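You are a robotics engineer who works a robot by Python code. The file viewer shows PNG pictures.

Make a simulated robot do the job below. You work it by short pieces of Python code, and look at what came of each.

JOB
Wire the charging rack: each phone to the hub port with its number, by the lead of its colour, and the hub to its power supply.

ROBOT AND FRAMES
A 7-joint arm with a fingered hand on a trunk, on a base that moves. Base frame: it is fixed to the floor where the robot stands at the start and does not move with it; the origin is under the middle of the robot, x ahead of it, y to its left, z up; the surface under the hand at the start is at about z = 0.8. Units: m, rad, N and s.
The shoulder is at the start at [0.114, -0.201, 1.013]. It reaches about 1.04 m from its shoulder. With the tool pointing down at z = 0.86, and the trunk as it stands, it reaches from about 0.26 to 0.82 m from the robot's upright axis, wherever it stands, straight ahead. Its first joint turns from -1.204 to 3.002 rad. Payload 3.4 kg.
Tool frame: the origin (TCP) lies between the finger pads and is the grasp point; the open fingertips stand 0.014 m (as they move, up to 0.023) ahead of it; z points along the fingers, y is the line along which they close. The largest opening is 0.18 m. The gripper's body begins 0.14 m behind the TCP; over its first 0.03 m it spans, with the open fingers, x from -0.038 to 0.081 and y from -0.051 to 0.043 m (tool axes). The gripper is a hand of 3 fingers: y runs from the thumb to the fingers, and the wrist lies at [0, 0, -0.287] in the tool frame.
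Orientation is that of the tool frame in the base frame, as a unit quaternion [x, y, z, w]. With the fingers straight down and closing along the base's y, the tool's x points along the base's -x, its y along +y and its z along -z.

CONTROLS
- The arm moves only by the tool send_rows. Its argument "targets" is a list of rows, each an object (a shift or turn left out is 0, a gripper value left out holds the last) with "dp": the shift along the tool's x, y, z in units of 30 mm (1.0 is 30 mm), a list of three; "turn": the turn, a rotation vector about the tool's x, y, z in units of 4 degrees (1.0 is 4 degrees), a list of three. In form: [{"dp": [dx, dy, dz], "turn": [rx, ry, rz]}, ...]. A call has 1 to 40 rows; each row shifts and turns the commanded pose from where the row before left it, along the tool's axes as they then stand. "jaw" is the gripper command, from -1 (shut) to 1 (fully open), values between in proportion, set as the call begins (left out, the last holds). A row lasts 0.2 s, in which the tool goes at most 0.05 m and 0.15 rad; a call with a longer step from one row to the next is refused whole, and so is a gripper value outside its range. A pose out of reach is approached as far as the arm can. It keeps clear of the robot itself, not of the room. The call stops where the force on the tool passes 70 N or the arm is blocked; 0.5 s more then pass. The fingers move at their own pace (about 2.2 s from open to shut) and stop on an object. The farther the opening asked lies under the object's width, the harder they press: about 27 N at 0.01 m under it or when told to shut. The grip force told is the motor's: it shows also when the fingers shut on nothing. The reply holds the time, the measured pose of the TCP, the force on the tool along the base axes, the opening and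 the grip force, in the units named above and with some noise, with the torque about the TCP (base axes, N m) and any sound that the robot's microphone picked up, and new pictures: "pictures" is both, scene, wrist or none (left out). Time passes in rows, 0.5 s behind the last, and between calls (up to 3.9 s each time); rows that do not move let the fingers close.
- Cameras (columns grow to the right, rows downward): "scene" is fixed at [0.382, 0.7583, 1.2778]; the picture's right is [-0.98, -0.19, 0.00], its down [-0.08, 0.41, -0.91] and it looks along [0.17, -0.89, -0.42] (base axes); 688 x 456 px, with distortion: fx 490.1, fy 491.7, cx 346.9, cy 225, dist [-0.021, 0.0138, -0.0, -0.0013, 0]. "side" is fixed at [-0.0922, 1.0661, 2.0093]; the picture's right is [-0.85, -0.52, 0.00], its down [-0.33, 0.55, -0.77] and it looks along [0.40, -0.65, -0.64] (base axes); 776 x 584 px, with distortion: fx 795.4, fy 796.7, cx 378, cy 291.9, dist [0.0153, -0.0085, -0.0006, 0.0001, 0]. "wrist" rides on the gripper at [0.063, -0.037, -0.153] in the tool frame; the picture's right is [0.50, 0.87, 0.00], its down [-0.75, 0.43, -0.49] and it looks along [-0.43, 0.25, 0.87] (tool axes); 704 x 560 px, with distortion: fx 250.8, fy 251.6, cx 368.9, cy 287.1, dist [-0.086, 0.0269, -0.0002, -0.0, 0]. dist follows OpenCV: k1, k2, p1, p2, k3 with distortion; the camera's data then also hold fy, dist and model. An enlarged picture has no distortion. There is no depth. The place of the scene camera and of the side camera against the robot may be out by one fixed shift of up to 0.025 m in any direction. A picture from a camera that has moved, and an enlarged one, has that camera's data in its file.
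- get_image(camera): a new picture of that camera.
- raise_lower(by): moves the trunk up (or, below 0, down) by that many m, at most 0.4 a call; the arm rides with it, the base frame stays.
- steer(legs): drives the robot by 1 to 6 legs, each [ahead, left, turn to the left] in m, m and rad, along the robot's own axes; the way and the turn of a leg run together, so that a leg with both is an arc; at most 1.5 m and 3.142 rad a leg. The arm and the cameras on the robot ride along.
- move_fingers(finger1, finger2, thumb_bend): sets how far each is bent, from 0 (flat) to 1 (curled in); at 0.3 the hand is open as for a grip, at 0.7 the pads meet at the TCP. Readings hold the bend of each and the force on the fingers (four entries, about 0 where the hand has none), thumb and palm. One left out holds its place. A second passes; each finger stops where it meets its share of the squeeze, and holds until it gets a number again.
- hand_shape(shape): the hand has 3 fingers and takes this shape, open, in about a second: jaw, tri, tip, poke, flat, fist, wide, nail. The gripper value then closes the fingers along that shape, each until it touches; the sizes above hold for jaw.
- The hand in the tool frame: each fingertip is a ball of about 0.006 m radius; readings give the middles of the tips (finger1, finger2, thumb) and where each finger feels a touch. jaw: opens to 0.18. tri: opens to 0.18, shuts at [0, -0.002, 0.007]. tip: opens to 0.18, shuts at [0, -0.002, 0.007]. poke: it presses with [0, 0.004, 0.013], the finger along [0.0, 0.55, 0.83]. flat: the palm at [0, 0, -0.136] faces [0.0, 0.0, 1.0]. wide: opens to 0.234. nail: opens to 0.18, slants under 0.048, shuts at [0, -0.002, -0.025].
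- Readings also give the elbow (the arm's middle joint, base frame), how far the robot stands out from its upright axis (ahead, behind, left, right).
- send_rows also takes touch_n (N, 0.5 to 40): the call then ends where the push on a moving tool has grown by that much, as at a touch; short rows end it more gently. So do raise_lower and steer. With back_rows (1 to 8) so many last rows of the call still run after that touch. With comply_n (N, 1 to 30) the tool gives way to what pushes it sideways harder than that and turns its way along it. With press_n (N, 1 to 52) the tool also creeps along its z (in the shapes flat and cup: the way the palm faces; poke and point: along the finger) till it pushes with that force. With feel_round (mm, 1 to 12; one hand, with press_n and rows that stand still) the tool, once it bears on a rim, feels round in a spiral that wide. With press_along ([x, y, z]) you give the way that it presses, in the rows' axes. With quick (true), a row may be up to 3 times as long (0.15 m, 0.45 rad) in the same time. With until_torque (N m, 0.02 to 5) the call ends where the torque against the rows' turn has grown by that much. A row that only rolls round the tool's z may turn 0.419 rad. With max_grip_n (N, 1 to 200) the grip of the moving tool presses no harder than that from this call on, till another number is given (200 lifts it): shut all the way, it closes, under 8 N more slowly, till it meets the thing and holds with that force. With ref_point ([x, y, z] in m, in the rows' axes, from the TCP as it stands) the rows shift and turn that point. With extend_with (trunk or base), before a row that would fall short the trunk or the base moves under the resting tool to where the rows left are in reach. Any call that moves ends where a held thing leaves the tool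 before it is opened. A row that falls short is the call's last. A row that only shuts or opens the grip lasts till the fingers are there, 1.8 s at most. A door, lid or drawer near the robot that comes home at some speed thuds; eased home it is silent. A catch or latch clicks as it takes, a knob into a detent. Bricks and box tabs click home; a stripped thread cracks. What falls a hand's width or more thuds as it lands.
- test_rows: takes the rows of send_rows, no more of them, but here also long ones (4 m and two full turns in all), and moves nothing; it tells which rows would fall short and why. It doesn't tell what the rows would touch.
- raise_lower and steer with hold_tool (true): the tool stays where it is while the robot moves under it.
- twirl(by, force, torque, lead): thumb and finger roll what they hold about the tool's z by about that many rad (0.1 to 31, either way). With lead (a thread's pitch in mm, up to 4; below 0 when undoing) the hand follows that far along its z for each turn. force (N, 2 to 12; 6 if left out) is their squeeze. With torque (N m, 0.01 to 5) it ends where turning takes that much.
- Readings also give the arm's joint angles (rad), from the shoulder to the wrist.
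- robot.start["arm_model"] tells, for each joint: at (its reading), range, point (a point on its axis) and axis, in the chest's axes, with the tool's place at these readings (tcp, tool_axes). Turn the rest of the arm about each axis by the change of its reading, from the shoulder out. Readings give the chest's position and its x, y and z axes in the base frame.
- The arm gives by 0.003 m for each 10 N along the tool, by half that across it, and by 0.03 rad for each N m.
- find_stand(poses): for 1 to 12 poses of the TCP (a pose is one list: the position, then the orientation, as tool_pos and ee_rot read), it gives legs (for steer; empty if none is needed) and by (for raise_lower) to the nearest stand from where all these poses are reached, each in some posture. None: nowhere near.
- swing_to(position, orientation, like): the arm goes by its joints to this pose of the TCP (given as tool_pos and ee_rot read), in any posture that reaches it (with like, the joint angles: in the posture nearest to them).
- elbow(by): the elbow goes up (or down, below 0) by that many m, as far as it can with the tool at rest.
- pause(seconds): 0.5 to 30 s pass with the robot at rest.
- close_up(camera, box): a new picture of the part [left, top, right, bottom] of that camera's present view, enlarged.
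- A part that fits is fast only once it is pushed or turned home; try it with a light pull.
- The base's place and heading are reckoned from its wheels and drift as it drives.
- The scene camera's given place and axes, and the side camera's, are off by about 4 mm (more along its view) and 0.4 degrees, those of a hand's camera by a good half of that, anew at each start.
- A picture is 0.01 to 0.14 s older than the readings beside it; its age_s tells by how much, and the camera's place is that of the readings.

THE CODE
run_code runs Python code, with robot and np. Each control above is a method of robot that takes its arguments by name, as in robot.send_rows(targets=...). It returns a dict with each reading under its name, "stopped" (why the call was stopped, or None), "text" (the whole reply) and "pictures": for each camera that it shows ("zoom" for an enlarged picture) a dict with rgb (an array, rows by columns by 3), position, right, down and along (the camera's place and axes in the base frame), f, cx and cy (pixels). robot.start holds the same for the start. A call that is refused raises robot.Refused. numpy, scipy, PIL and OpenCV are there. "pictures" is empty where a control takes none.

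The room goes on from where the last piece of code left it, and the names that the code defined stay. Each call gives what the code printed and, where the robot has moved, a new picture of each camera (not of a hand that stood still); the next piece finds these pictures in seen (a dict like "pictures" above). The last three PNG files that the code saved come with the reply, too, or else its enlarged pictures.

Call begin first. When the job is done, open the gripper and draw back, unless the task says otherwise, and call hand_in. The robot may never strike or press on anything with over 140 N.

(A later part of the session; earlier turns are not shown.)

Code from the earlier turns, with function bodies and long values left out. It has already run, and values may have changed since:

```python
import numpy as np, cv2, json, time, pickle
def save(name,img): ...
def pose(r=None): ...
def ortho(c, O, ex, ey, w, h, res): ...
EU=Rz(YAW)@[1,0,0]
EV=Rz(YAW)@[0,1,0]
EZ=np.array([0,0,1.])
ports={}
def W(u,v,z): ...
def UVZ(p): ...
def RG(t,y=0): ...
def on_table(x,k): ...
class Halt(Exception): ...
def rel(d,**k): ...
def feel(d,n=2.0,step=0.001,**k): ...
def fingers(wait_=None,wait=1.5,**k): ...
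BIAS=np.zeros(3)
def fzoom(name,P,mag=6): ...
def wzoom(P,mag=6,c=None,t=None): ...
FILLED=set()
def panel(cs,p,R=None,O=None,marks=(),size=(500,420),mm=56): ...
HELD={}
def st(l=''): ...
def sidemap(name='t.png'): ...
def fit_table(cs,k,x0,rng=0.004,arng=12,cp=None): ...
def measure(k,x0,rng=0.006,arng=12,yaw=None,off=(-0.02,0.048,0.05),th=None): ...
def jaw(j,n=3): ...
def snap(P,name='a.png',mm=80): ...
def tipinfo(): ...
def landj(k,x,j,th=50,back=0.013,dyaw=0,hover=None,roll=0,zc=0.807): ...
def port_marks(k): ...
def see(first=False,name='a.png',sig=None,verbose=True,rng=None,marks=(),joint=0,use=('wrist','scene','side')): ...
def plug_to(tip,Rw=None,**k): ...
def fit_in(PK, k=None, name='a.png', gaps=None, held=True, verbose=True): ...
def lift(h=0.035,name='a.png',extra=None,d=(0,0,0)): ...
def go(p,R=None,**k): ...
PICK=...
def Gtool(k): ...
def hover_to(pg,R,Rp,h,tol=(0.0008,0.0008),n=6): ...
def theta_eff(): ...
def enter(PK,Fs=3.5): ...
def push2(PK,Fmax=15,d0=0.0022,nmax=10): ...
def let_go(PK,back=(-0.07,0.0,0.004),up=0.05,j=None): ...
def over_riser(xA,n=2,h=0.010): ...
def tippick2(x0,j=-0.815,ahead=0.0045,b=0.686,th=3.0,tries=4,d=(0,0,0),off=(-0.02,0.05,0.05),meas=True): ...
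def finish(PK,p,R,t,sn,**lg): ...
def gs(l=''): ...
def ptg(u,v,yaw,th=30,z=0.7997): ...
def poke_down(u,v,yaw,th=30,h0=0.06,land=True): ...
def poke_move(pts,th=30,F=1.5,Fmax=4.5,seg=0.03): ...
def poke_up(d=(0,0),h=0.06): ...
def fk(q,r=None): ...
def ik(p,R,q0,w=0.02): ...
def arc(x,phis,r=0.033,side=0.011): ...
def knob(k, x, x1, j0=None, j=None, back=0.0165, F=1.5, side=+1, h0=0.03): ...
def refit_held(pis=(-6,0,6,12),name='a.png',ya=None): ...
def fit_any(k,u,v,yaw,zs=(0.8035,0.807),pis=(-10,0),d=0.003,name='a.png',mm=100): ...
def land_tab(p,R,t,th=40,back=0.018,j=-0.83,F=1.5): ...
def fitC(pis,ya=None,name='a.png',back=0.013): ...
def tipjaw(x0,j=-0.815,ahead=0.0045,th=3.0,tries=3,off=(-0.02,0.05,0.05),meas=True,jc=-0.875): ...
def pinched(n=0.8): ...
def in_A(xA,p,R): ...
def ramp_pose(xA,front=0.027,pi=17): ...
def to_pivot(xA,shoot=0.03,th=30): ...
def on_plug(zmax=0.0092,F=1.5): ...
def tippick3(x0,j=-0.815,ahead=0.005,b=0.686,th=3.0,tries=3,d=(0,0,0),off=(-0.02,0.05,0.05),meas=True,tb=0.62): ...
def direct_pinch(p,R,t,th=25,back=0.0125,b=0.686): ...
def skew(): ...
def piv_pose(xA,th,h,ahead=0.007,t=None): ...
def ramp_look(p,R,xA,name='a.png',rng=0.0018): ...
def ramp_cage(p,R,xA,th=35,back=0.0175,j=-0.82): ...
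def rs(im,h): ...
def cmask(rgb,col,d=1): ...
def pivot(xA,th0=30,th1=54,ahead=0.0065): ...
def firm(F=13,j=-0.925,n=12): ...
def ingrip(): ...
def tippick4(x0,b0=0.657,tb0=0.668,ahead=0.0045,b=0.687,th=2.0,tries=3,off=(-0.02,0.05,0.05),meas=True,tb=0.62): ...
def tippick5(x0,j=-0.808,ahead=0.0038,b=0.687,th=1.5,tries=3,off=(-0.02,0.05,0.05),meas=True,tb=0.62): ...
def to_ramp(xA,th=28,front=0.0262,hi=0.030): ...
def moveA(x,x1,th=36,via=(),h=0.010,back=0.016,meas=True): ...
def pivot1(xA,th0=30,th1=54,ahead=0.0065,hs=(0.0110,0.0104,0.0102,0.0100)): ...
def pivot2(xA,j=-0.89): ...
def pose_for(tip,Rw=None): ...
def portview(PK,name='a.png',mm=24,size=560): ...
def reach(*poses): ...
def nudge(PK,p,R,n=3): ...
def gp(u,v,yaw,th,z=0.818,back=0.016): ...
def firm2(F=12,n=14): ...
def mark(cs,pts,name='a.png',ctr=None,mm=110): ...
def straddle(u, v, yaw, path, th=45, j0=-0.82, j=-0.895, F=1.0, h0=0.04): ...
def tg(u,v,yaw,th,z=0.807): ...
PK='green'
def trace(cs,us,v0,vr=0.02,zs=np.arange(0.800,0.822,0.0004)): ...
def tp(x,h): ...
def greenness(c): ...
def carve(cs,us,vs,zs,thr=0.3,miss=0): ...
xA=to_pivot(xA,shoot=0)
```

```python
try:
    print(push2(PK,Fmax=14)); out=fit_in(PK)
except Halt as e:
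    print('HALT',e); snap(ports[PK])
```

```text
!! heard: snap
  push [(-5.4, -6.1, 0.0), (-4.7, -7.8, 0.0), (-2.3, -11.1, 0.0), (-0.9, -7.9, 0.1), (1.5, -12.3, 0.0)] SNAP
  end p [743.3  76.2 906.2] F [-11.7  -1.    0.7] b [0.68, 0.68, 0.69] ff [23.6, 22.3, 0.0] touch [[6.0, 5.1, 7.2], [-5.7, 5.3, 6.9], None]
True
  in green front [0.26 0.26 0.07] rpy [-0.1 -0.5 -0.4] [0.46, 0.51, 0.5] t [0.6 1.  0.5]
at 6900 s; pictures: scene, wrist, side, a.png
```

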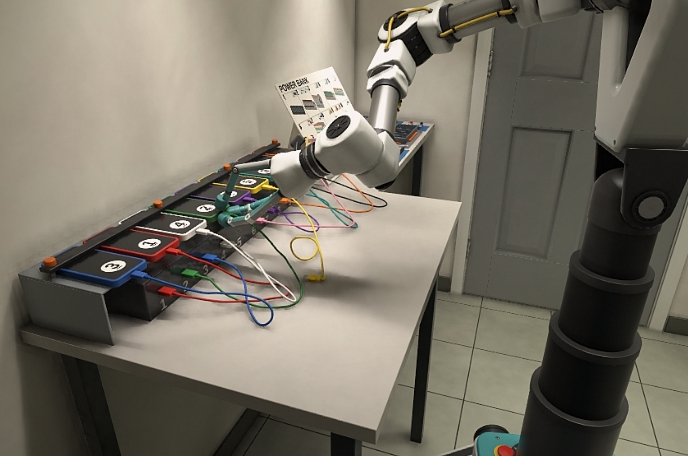

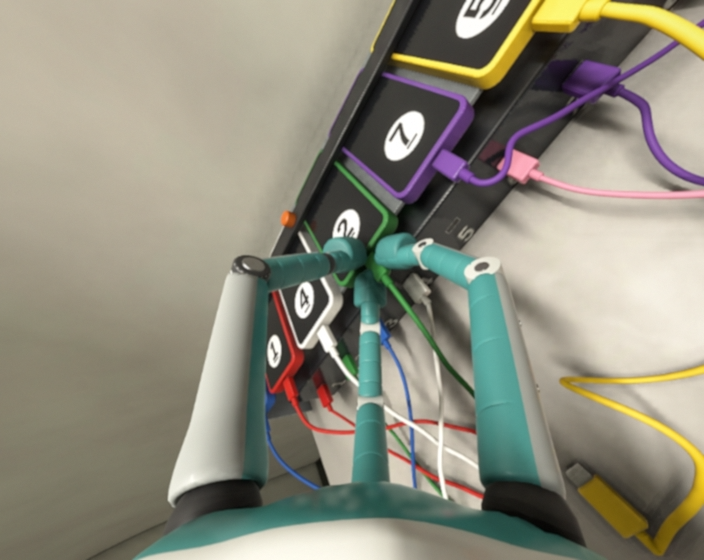

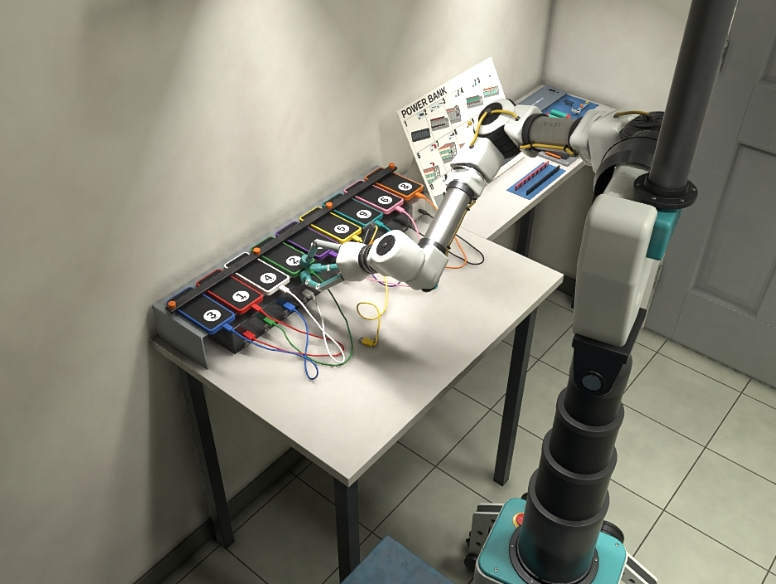

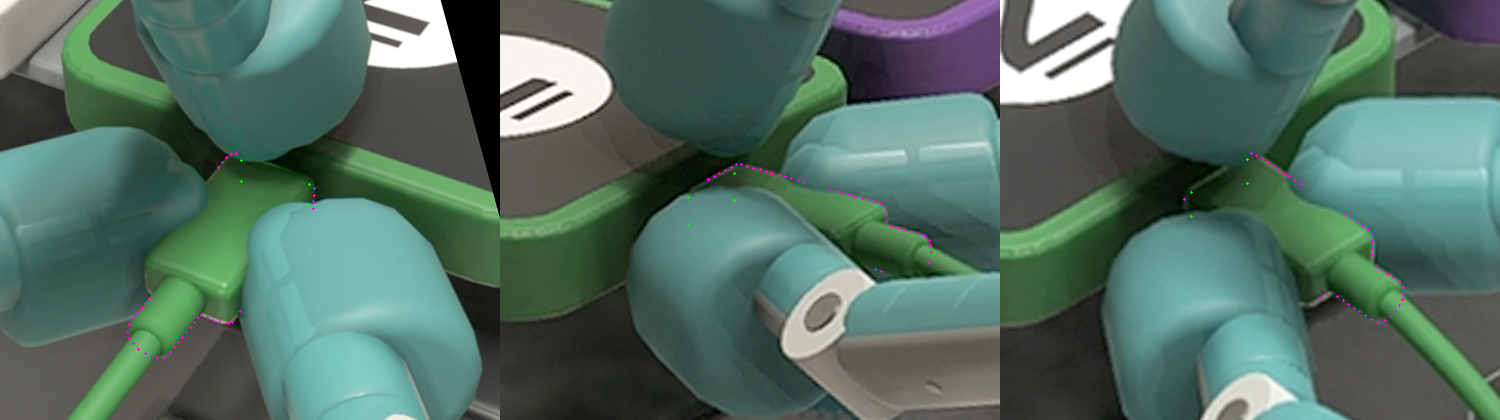

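```python
try:
    let_go(PK,back=(-0.05,0.0,0.025),up=0.03,j=-0.78)
except Halt as e:
    print('HALT',e); snap(ports[PK])
print(FILLED)
go(*tg(0.66,-0.08,0,20,1.02)); sidemap('t.png')
```

```text
open p [740.4  75.3 905.6] F [ 0.4  0.4 -0.3] b [0.66, 0.66, 0.66] ff [0.0, 0.0, 0.0] touch []
  in green front [-0.29  0.04 -0.01] rpy [-1.  -3.7  1.7] [0.53, 0.56, 0.6] t [1.4 0.6 0.9]
  SEATED green
{'H6', 'white', 'blue', 'H7', 'green', 'red', 'yellow', 'H8', 'DCOUT', 'H3', 'purple', 'H4', 'H2', 'orange', 'H9', 'DCIN', 'H1', 'teal', 'pink'}
at 6919 s; pictures: scene, wrist, side, a.png, t.png
```

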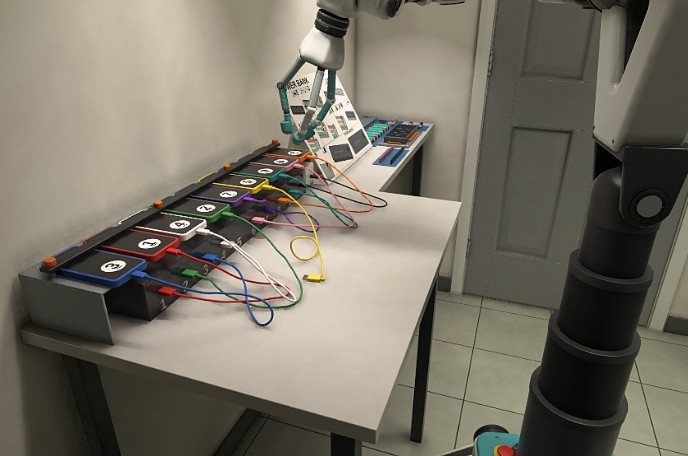

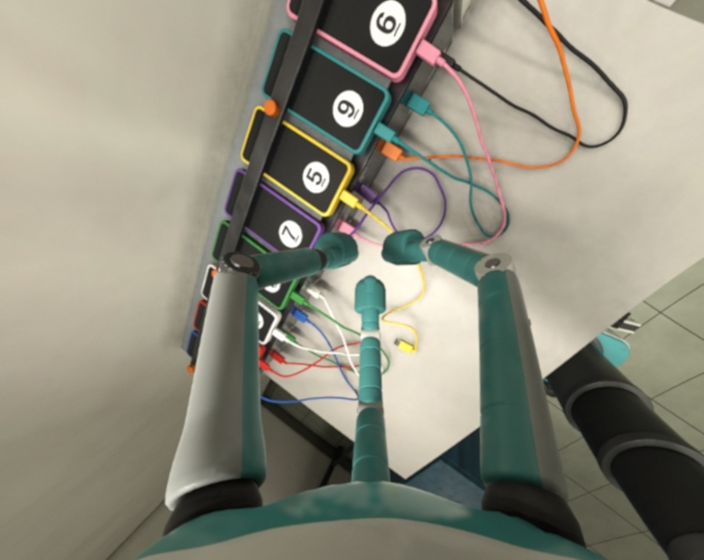

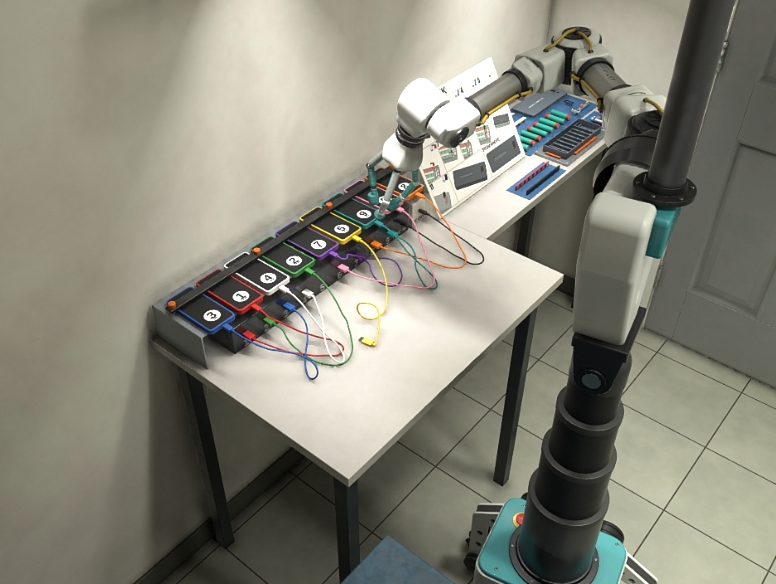

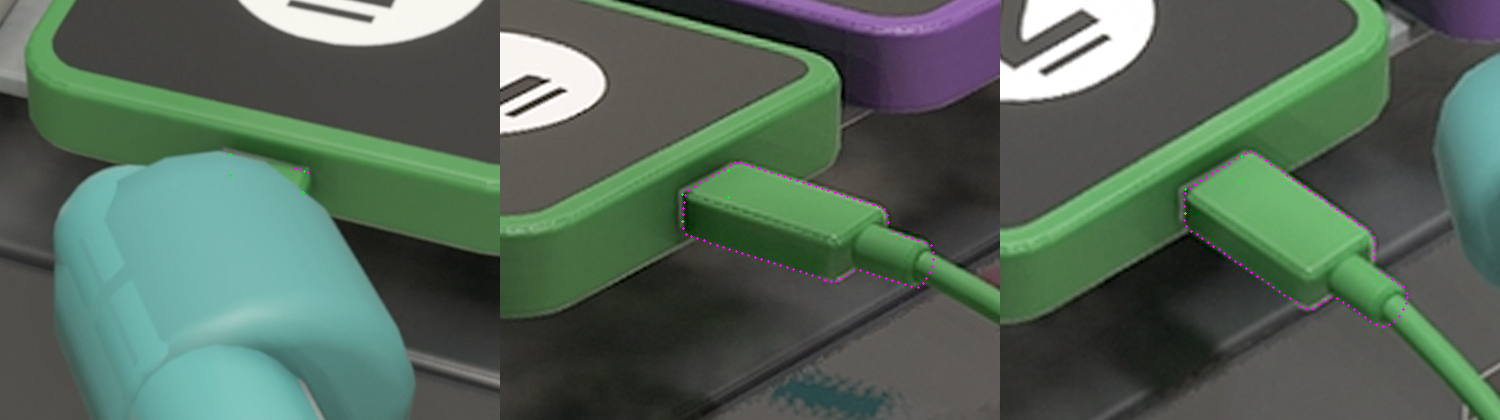

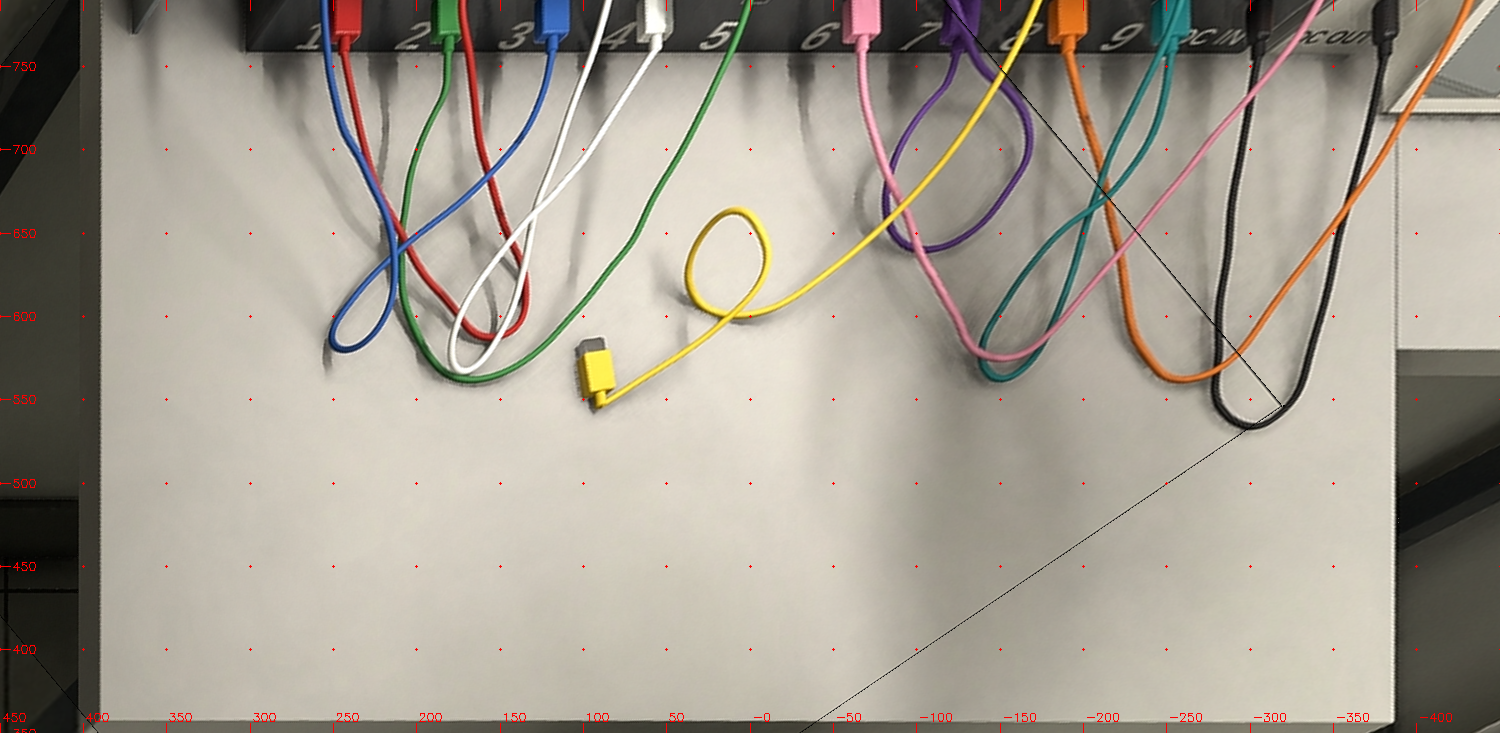

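```python
PK='H5'; HELD.clear()
go(*tg(0.54,0.10,8,40,0.95),w=0); jaw(-0.78)
try:
    x,s,im=measure('A',np.array([0.578,0.094,8.]),th=53,off=(-0.035,0.045,0.075))
    z=[fzoom('scene',W(x[0],x[1],0.803)),fzoom('side',W(x[0],x[1],0.803))]; x2,s2=fit_table(z,'A',x,0.003,6); print(np.round(x2,4),s2)
    pb,Rp=on_table(x2,'A'); save('a.png',np.hstack([im,panel(z,pb-0.01*Rp[:,0],mm=110)]))
except Halt as e:
    print('HALT',e); snap(W(0.57,0.09,0.81))
```

```text
fit A [574.2  92.9   8.4] 0.65
[0.5767 0.0945 8.7325] 0.7002191874015209
at 6926 s; pictures: scene, wrist, side, a.png
```

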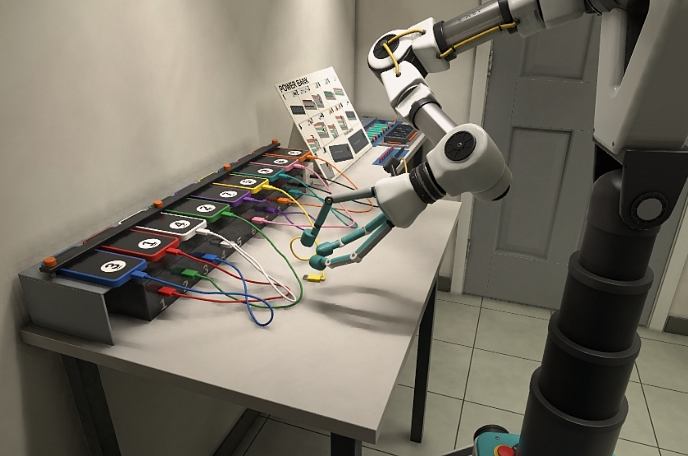

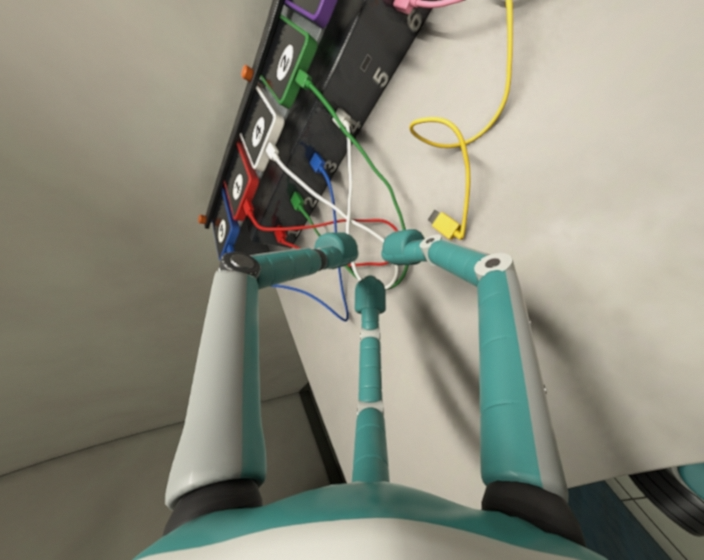

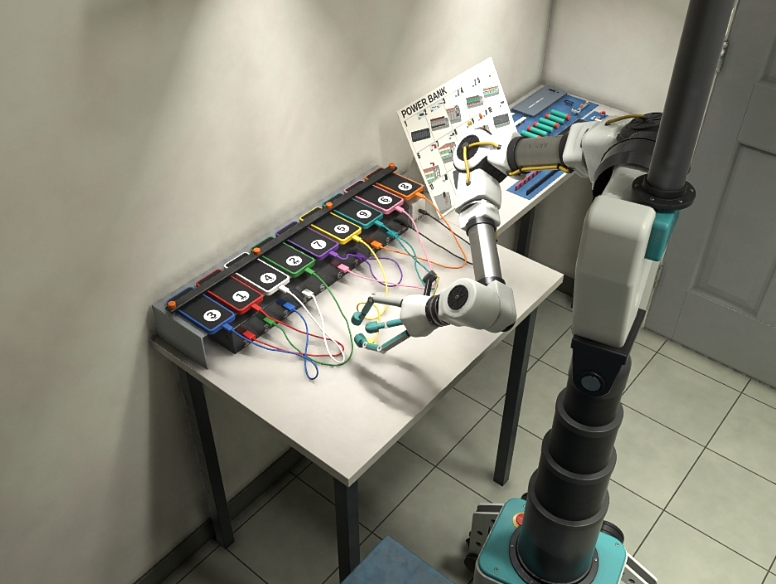

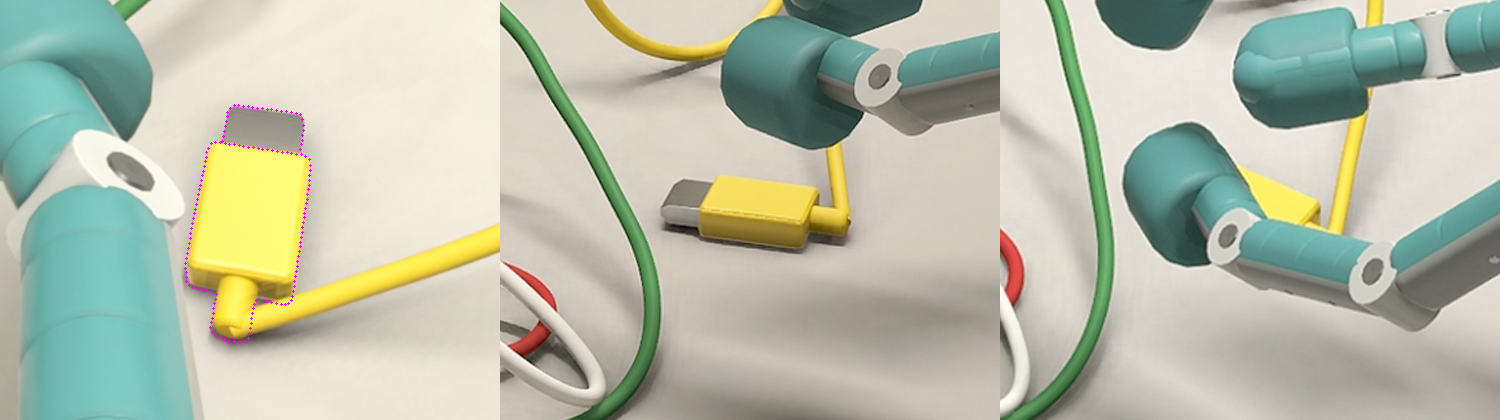

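```python
x=np.array([0.5748,0.0929,8.5])
try:
    go(*tg(0.555,0.09,8.5,53,0.875),w=0)
    e=landj('A',x,PICK['A']['j'],back=0.0188,th=53)
    P=HELD['Gw']; z=[wzoom(P),fzoom('scene',P),fzoom('side',P)]; x3,s3=fit_table(z[:1],'A',x,0.005,15); print(np.round(x3,4),s3)
    save('a.png',panel(z,P,mm=80))
except Halt as e:
    print('HALT',e); snap(W(0.57,0.09,0.81))
```

```text
landed [-0.  -0.6  2.3] x [ 12.7 -14.7] h [10.   8.6]
  touch p [555.1  89.3 819.3] F [-0.1  0.6  2. ] b [0.66, 0.66, 0.66] ff [0.6, 0.7, 0.0] touch [[7.9, 7.8, 8.5], [-7.1, 9.1, 6.8], None]
[0.5765 0.0928 8.5867] 0.5656812902884213
at 6935 s; pictures: scene, wrist, side, a.png
```

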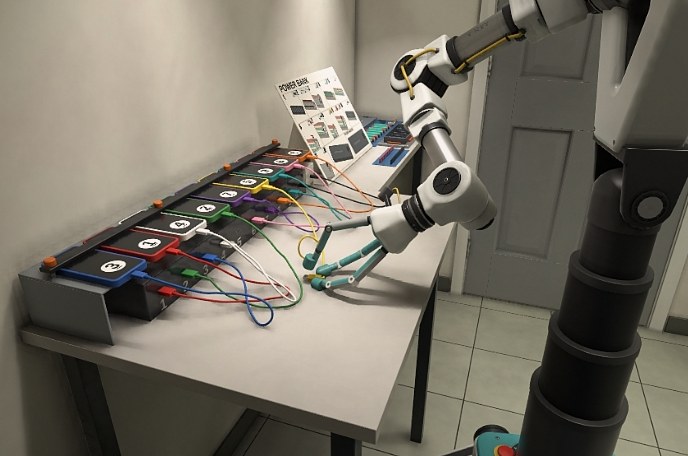

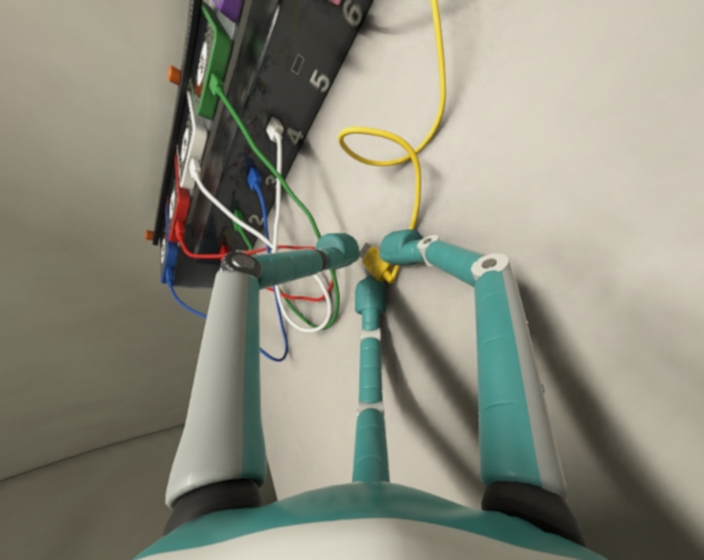

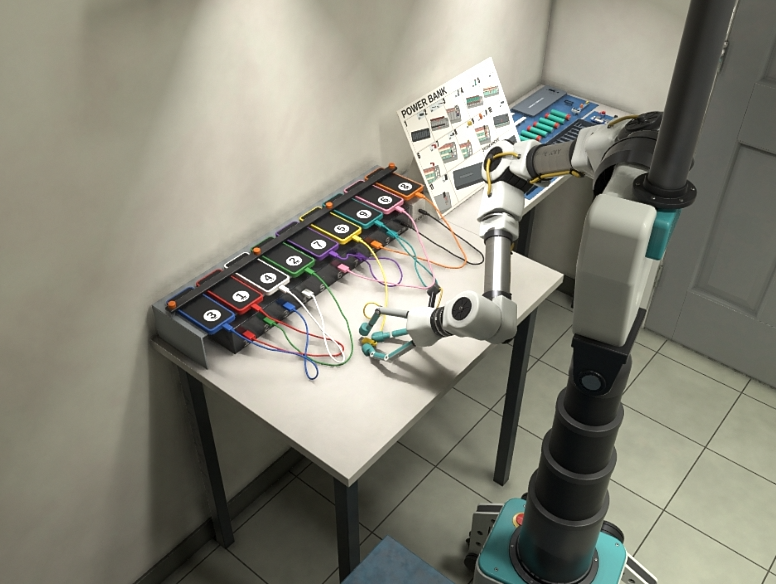

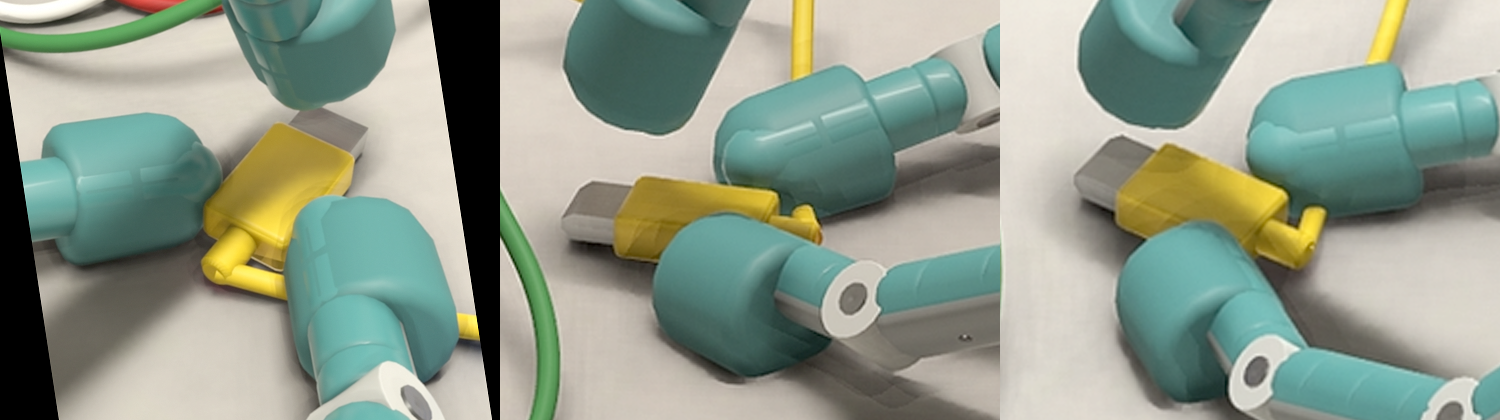

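```python
try:
    rel([0,0,0.003],lrn=False); jaw(-0.775,3)
    x=np.array([0.5765,0.0928,8.6]); pb,Rp=on_table(x,'A'); R=RG(53,8.6); Gw=pb-0.0192*Rp[:,0]; Gw[2]=0.807; pg=Gw-BIAS-R@Gtool('A')
    HELD.update(x=x,Gw=Gw,back=0.0188,Rp0=R.T@Rp,pg=pg,Rp=Rp)
    hover_to(pg,R,Rp,0.006,(0.001,0.0008))
    feel([0,0,-0.012],2.5); e=Rp.T@(pose()[0]-pg)*1000; print('  landed',np.round(e,1),tipinfo()); st('  touch')
    if e[2]>2.8 or abs(e[0])>2: raise Halt('landing')
    rel([0,0,-0.001],lrn=False); jaw(PICK['A']['sq'],4); st('  sq '+tipinfo())
    HELD['t']=0.001*EU+0.0012*EV
    out=lift(0.02)
except Halt as e:
    print('HALT',e); snap(W(0.57,0.09,0.81))
```

```text
landed [ 0.4 -0.7  2.3] x [ 13.6 -13.5] h [9.8 8.2]
  touch p [556.8  89.1 819.3] F [-1.4 -0.6  3.4] b [0.66, 0.65, 0.66] ff [0.1, 0.1, 0.0] touch []
  sq x [11.7 -9.5] h [10.5 14.6] p [557.7  90.  820.3] F [ 0.2 -0.3  3.4] b [0.67, 0.69, 0.67] ff [0.0, 6.3, 0.0] touch [None, [-9.7, 7.0, 11.4], None]
  lifted p [555.3  90.3 838.9] F [0.1 0.6 0.1] b [0.67, 0.67, 0.67] ff [0.0, 0.1, 0.0] touch []
HALT lost
at 6951 s; pictures: scene, wrist, side, a.png
```

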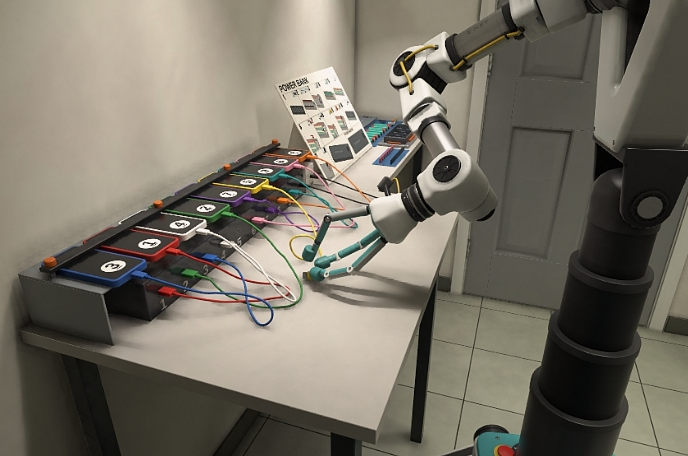

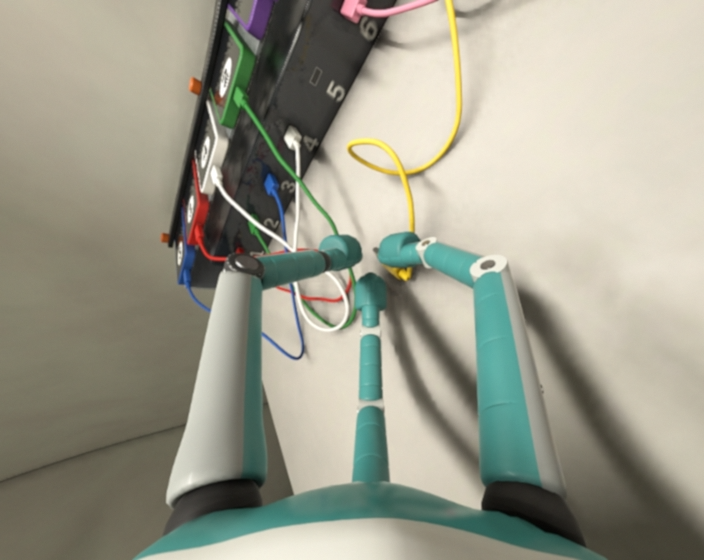

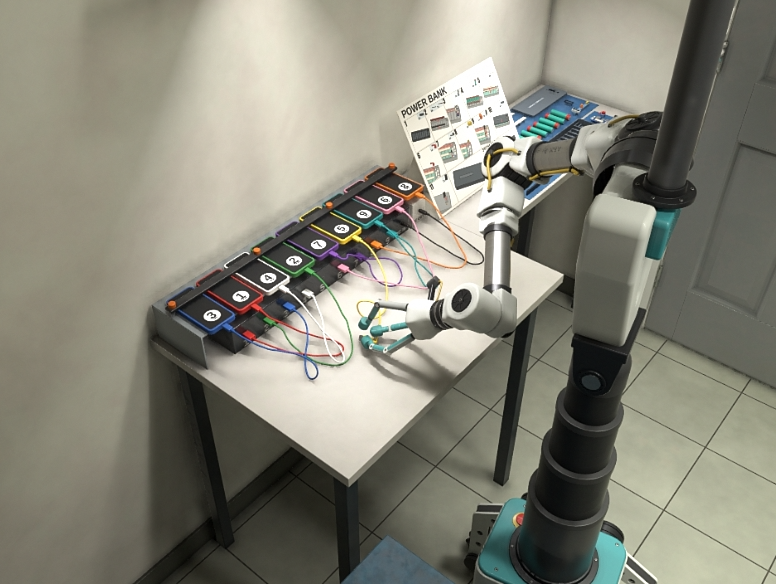

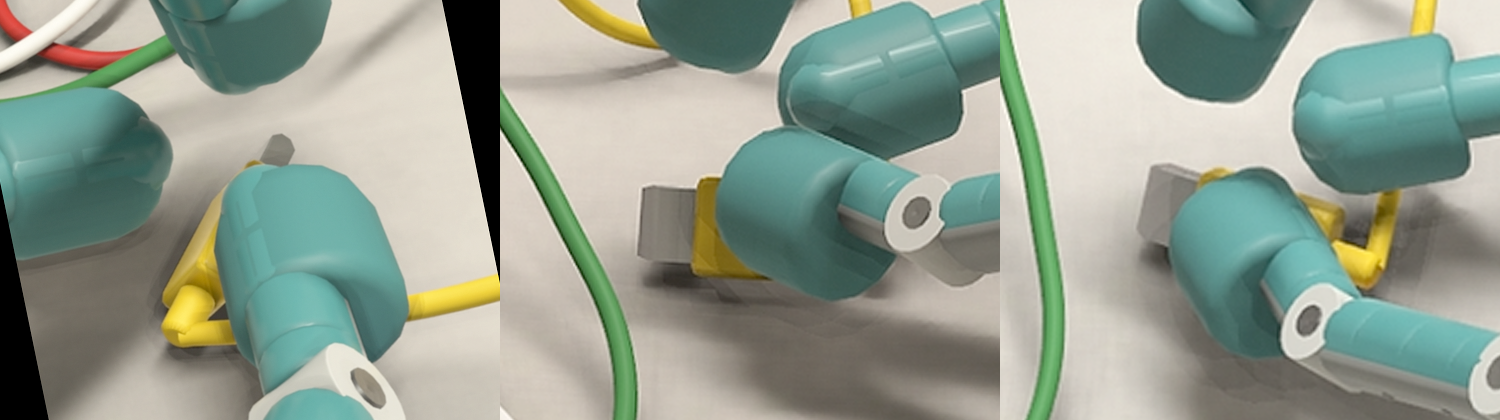

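```python
HELD.clear(); jaw(-0.78); rel([0,0,0.03],step=0.004,lrn=False,soft=True,w=0); go(*tg(0.53,0.14,8,25,0.89))
P=W(0.565,0.09,0.807); cs=[wzoom(P,5),fzoom('scene',P),fzoom('side',P)]
im=ortho(cs[0],W(0.565,0.09,0.8155),-EV,EU,0.084,0.084,0.0002).copy()
for a in range(-30,31,10):
    for b in range(-30,31,10): cv2.circle(im,(210+5*a,210+5*b),2,(255,0,0) if a or b else (0,0,255),-1)
save('a.png',np.hstack([im[:420,:420],panel(cs,P,mm=130)]))
```

```text
at 6958 s; pictures: scene, wrist, side, a.png
```

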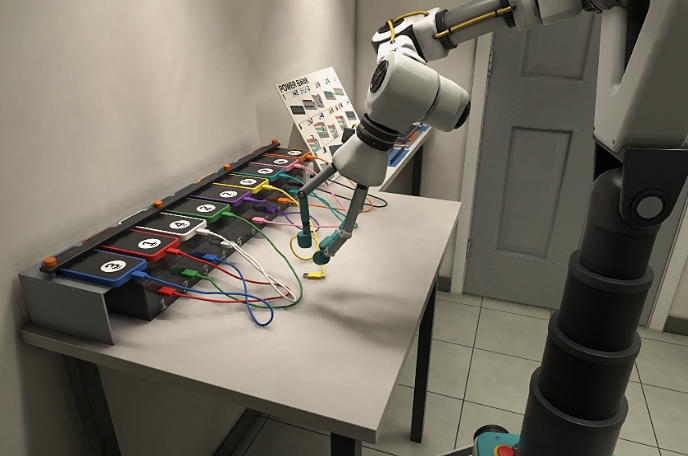

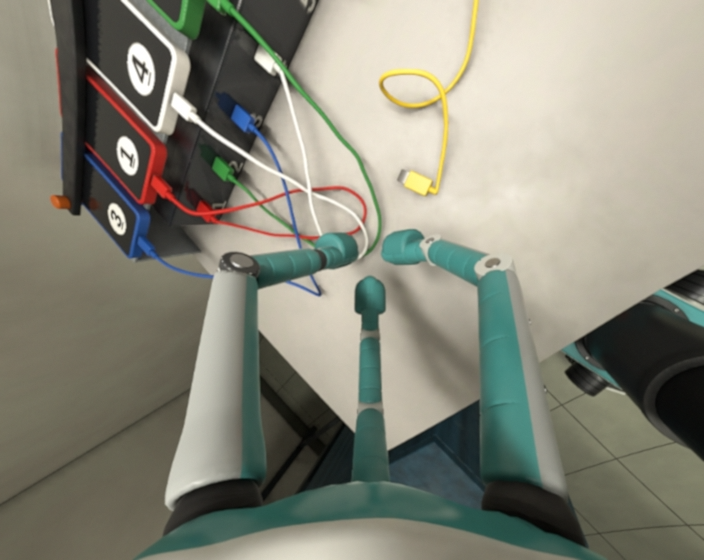

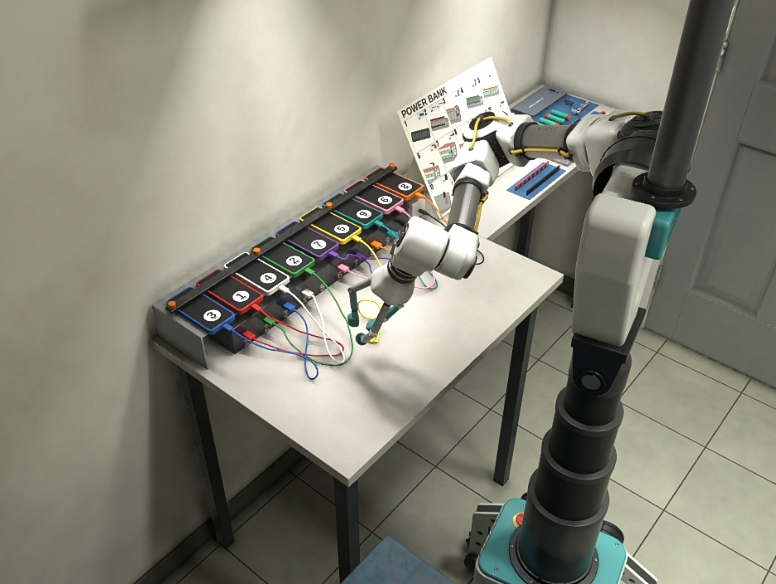

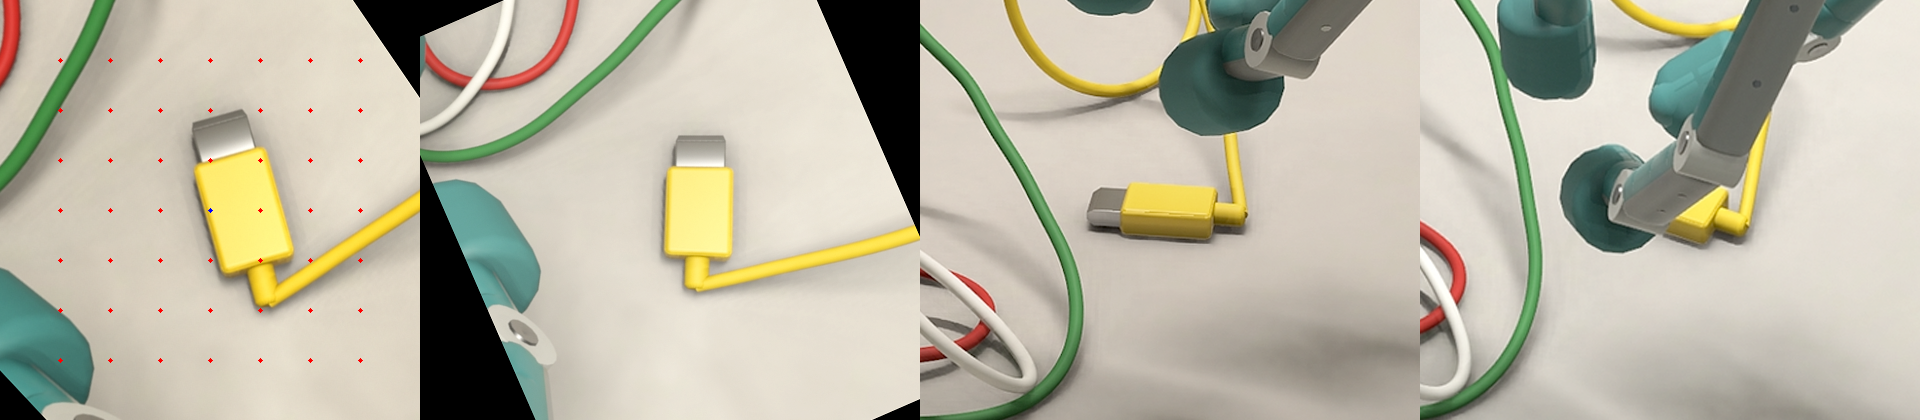

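```python
res=[]
for (u,v) in [(0.55,0.06),(0.56,0.10)]:
  for y in (65,75,85,95):
    r=reach(tg(u-0.04,v,y,53,0.87),tg(u,v,y,53,0.84),tg(u,v,y,53,0.807),tg(u,v,y,53,0.86),tg(0.68,0.027,0,53,0.85)); res.append((u,v,y,r[:150]))
for r in res: print(r)
xA,s=fit_table(cs[:2],'A',np.array([0.577,0.087,14]),0.005,10); print(np.round(xA,4),s)
save('a.png',panel(cs[:1],P,mm=130))
```

```text
(0.55, 0.06, 65, 'every row is in reach')
(0.55, 0.06, 75, 'every row is in reach')
(0.55, 0.06, 85, 'every row is in reach')
(0.55, 0.06, 95, 'every row is in reach')
(0.56, 0.1, 65, 'every row is in reach')
(0.56, 0.1, 75, 'every row is in reach')
(0.56, 0.1, 85, 'every row is in reach')
(0.56, 0.1, 95, 'every row is in reach')
[ 0.5788  0.087  15.489 ] 0.6177122978619674
at 6958 s; pictures: scene, wrist, side, a.png
```

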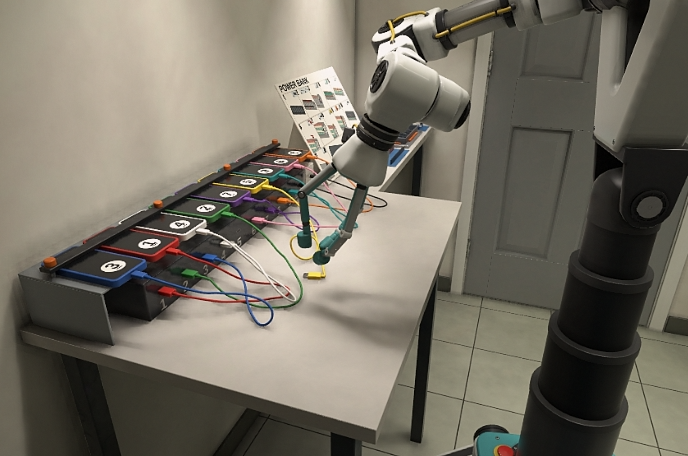

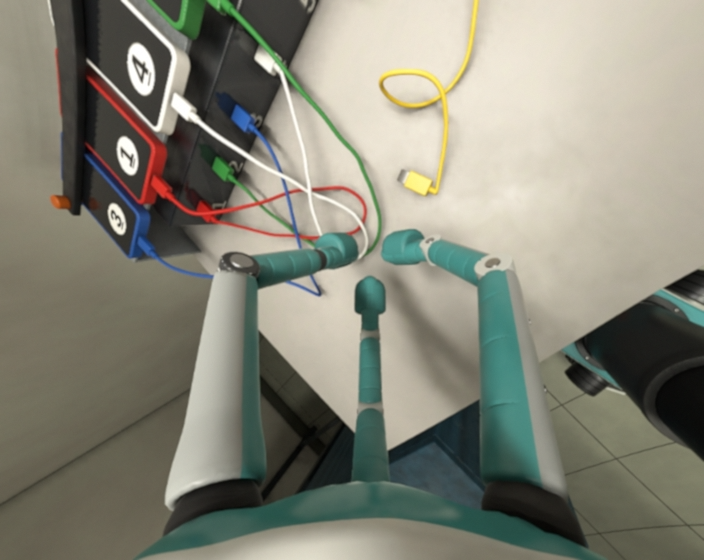

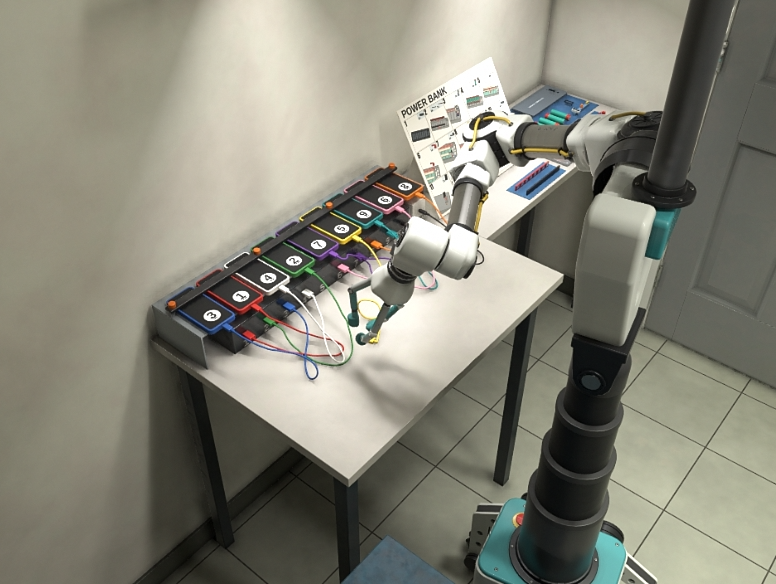

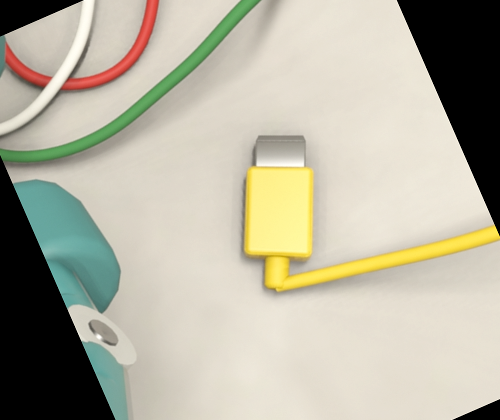

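```python
try:
    go(*tg(0.55,0.10,-40,0,0.90),w=0)
    knob('A',xA-[0.0008,0.0008,0],np.array([0.532,0.100,90.]),back=0.012,side=+1,h0=0.065)
    rel([0,0,0.04],w=0,soft=True); go(*tg(0.49,0.07,60,25,0.90))
    P=W(0.535,0.085,0.807); cs=[wzoom(P,5),fzoom('scene',P),fzoom('side',P)]
    xA,s=fit_table(cs,'A',np.array([0.535,0.10,80]),0.012,30); print(np.round(xA,4),s)
    save('a.png',panel(cs,P,mm=150))
except Halt as e:
    print('HALT',e); snap(W(0.57,0.09,0.81))
```

```text
astride [ 0.9 -2.1  0.9] x [ 18.  -18.4] h [7.4 7.8]
  caged p [566.3  85.2 814.5] F [ 0.  -0.1  1. ] b [0.67, 0.66, 0.65] ff [0.3, 0.5, 0.6] touch [[10.7, 1.7, 7.1], [-12.1, 3.2, 8.4], [0.5, -12.4, 7.3]]
  turned x [ 12.2 -12.6] h [7.7 8.8] p [528.2  86.  814.9] F [ 0.1 -0.   0.4] b [0.67, 0.66, 0.65] ff [0.6, 0.4, 0.9] touch [[11.6, 1.4, 8.2], [-13.3, 1.8, 7.8], [0.4, -12.5, 8.1]]
[ 0.5343  0.0942 95.7927] 0.48161297689334126
at 6990 s; pictures: scene, wrist, side, a.png
```

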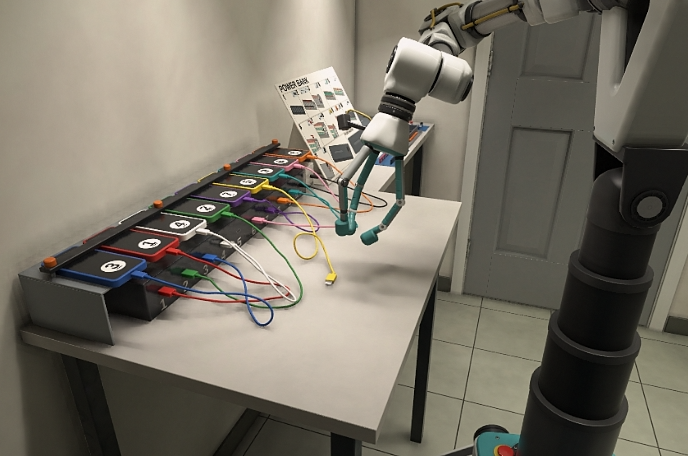

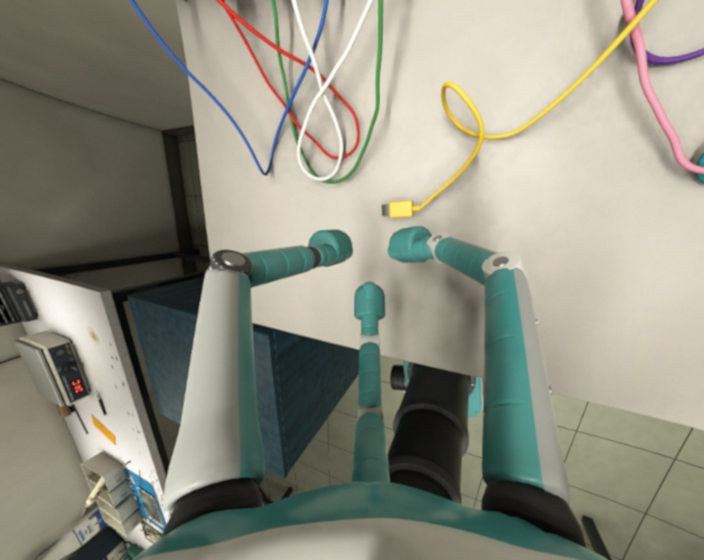

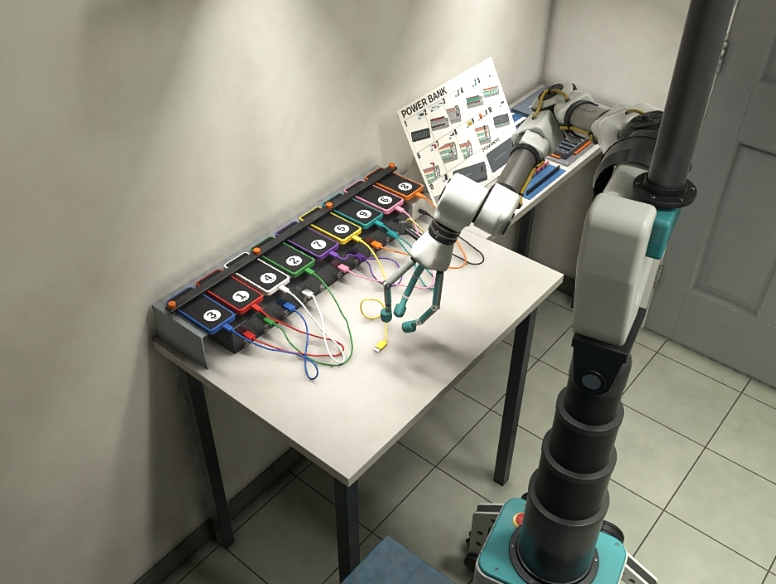

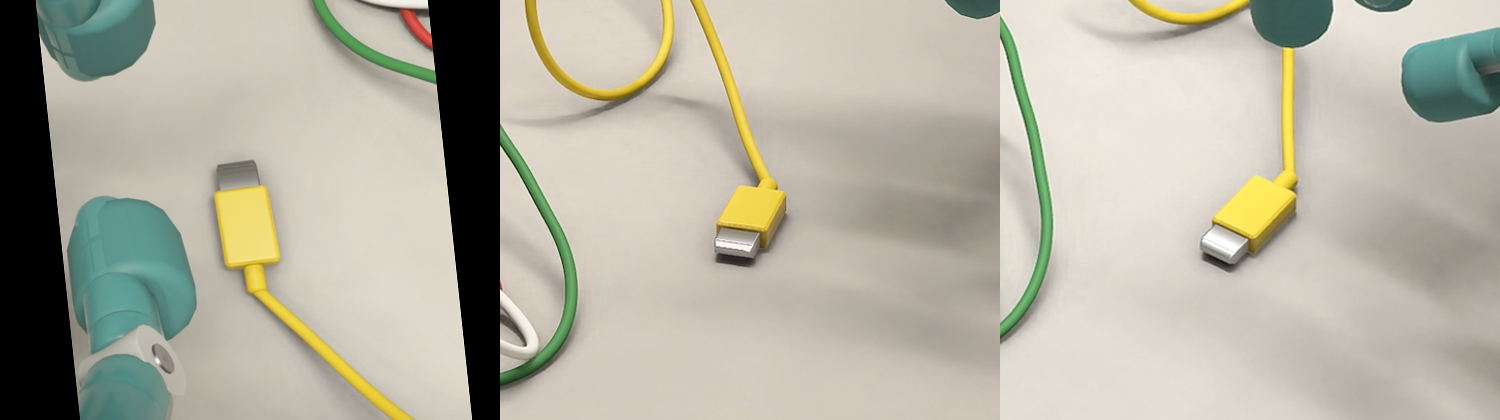

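```python
r=reach(tg(0.49,0.06,96,53,0.88),tg(0.535,0.075,96,53,0.85),tg(0.535,0.075,96,53,0.805),tg(0.535,0.075,96,53,0.86),tg(0.60,0.03,40,53,0.88),tg(0.68,0.027,0,53,0.85)); print(r)
try:
    if not r.startswith('every'): raise Halt('reach')
    jaw(-0.775)
    x,s,im=measure('A',xA,th=53,off=(-0.03,0.045,0.07))
    z=[fzoom('scene',W(x[0],x[1],0.803)),fzoom('side',W(x[0],x[1],0.803))]; x2,s2=fit_table(z,'A',x,0.003,6); print(np.round(x2,4),s2)
    e=landj('A',x,-0.785,back=0.0188,th=53)
    P=HELD['Gw']; z=[wzoom(P),fzoom('scene',P),fzoom('side',P)]; x3,s3=fit_table(z[:1],'A',x,0.005,15); print(np.round(x3,4),s3)
    save('a.png',panel(z,P,mm=80))
except Halt as e:
    print('HALT',e); snap(W(0.535,0.08,0.81))
```

```text
every row is in reach
fit A [534.7  93.   95.5] 0.67
[ 0.5344  0.0943 95.9849] 0.6558067001496972
  landed [-0.6 -0.1  1.1] x [ 13.  -13.6] h [7.3 8.1]
  touch p [536.8  72.5 818.1] F [0.2 0.1 2.4] b [0.66, 0.66, 0.65] ff [2.4, 1.1, 0.0] touch [[12.2, 11.1, 12.3], [-12.0, 11.4, 12.2], None]
[ 0.5358  0.0922 94.8898] 0.5578397016289512
at 7004 s; pictures: scene, wrist, side, a.png
```

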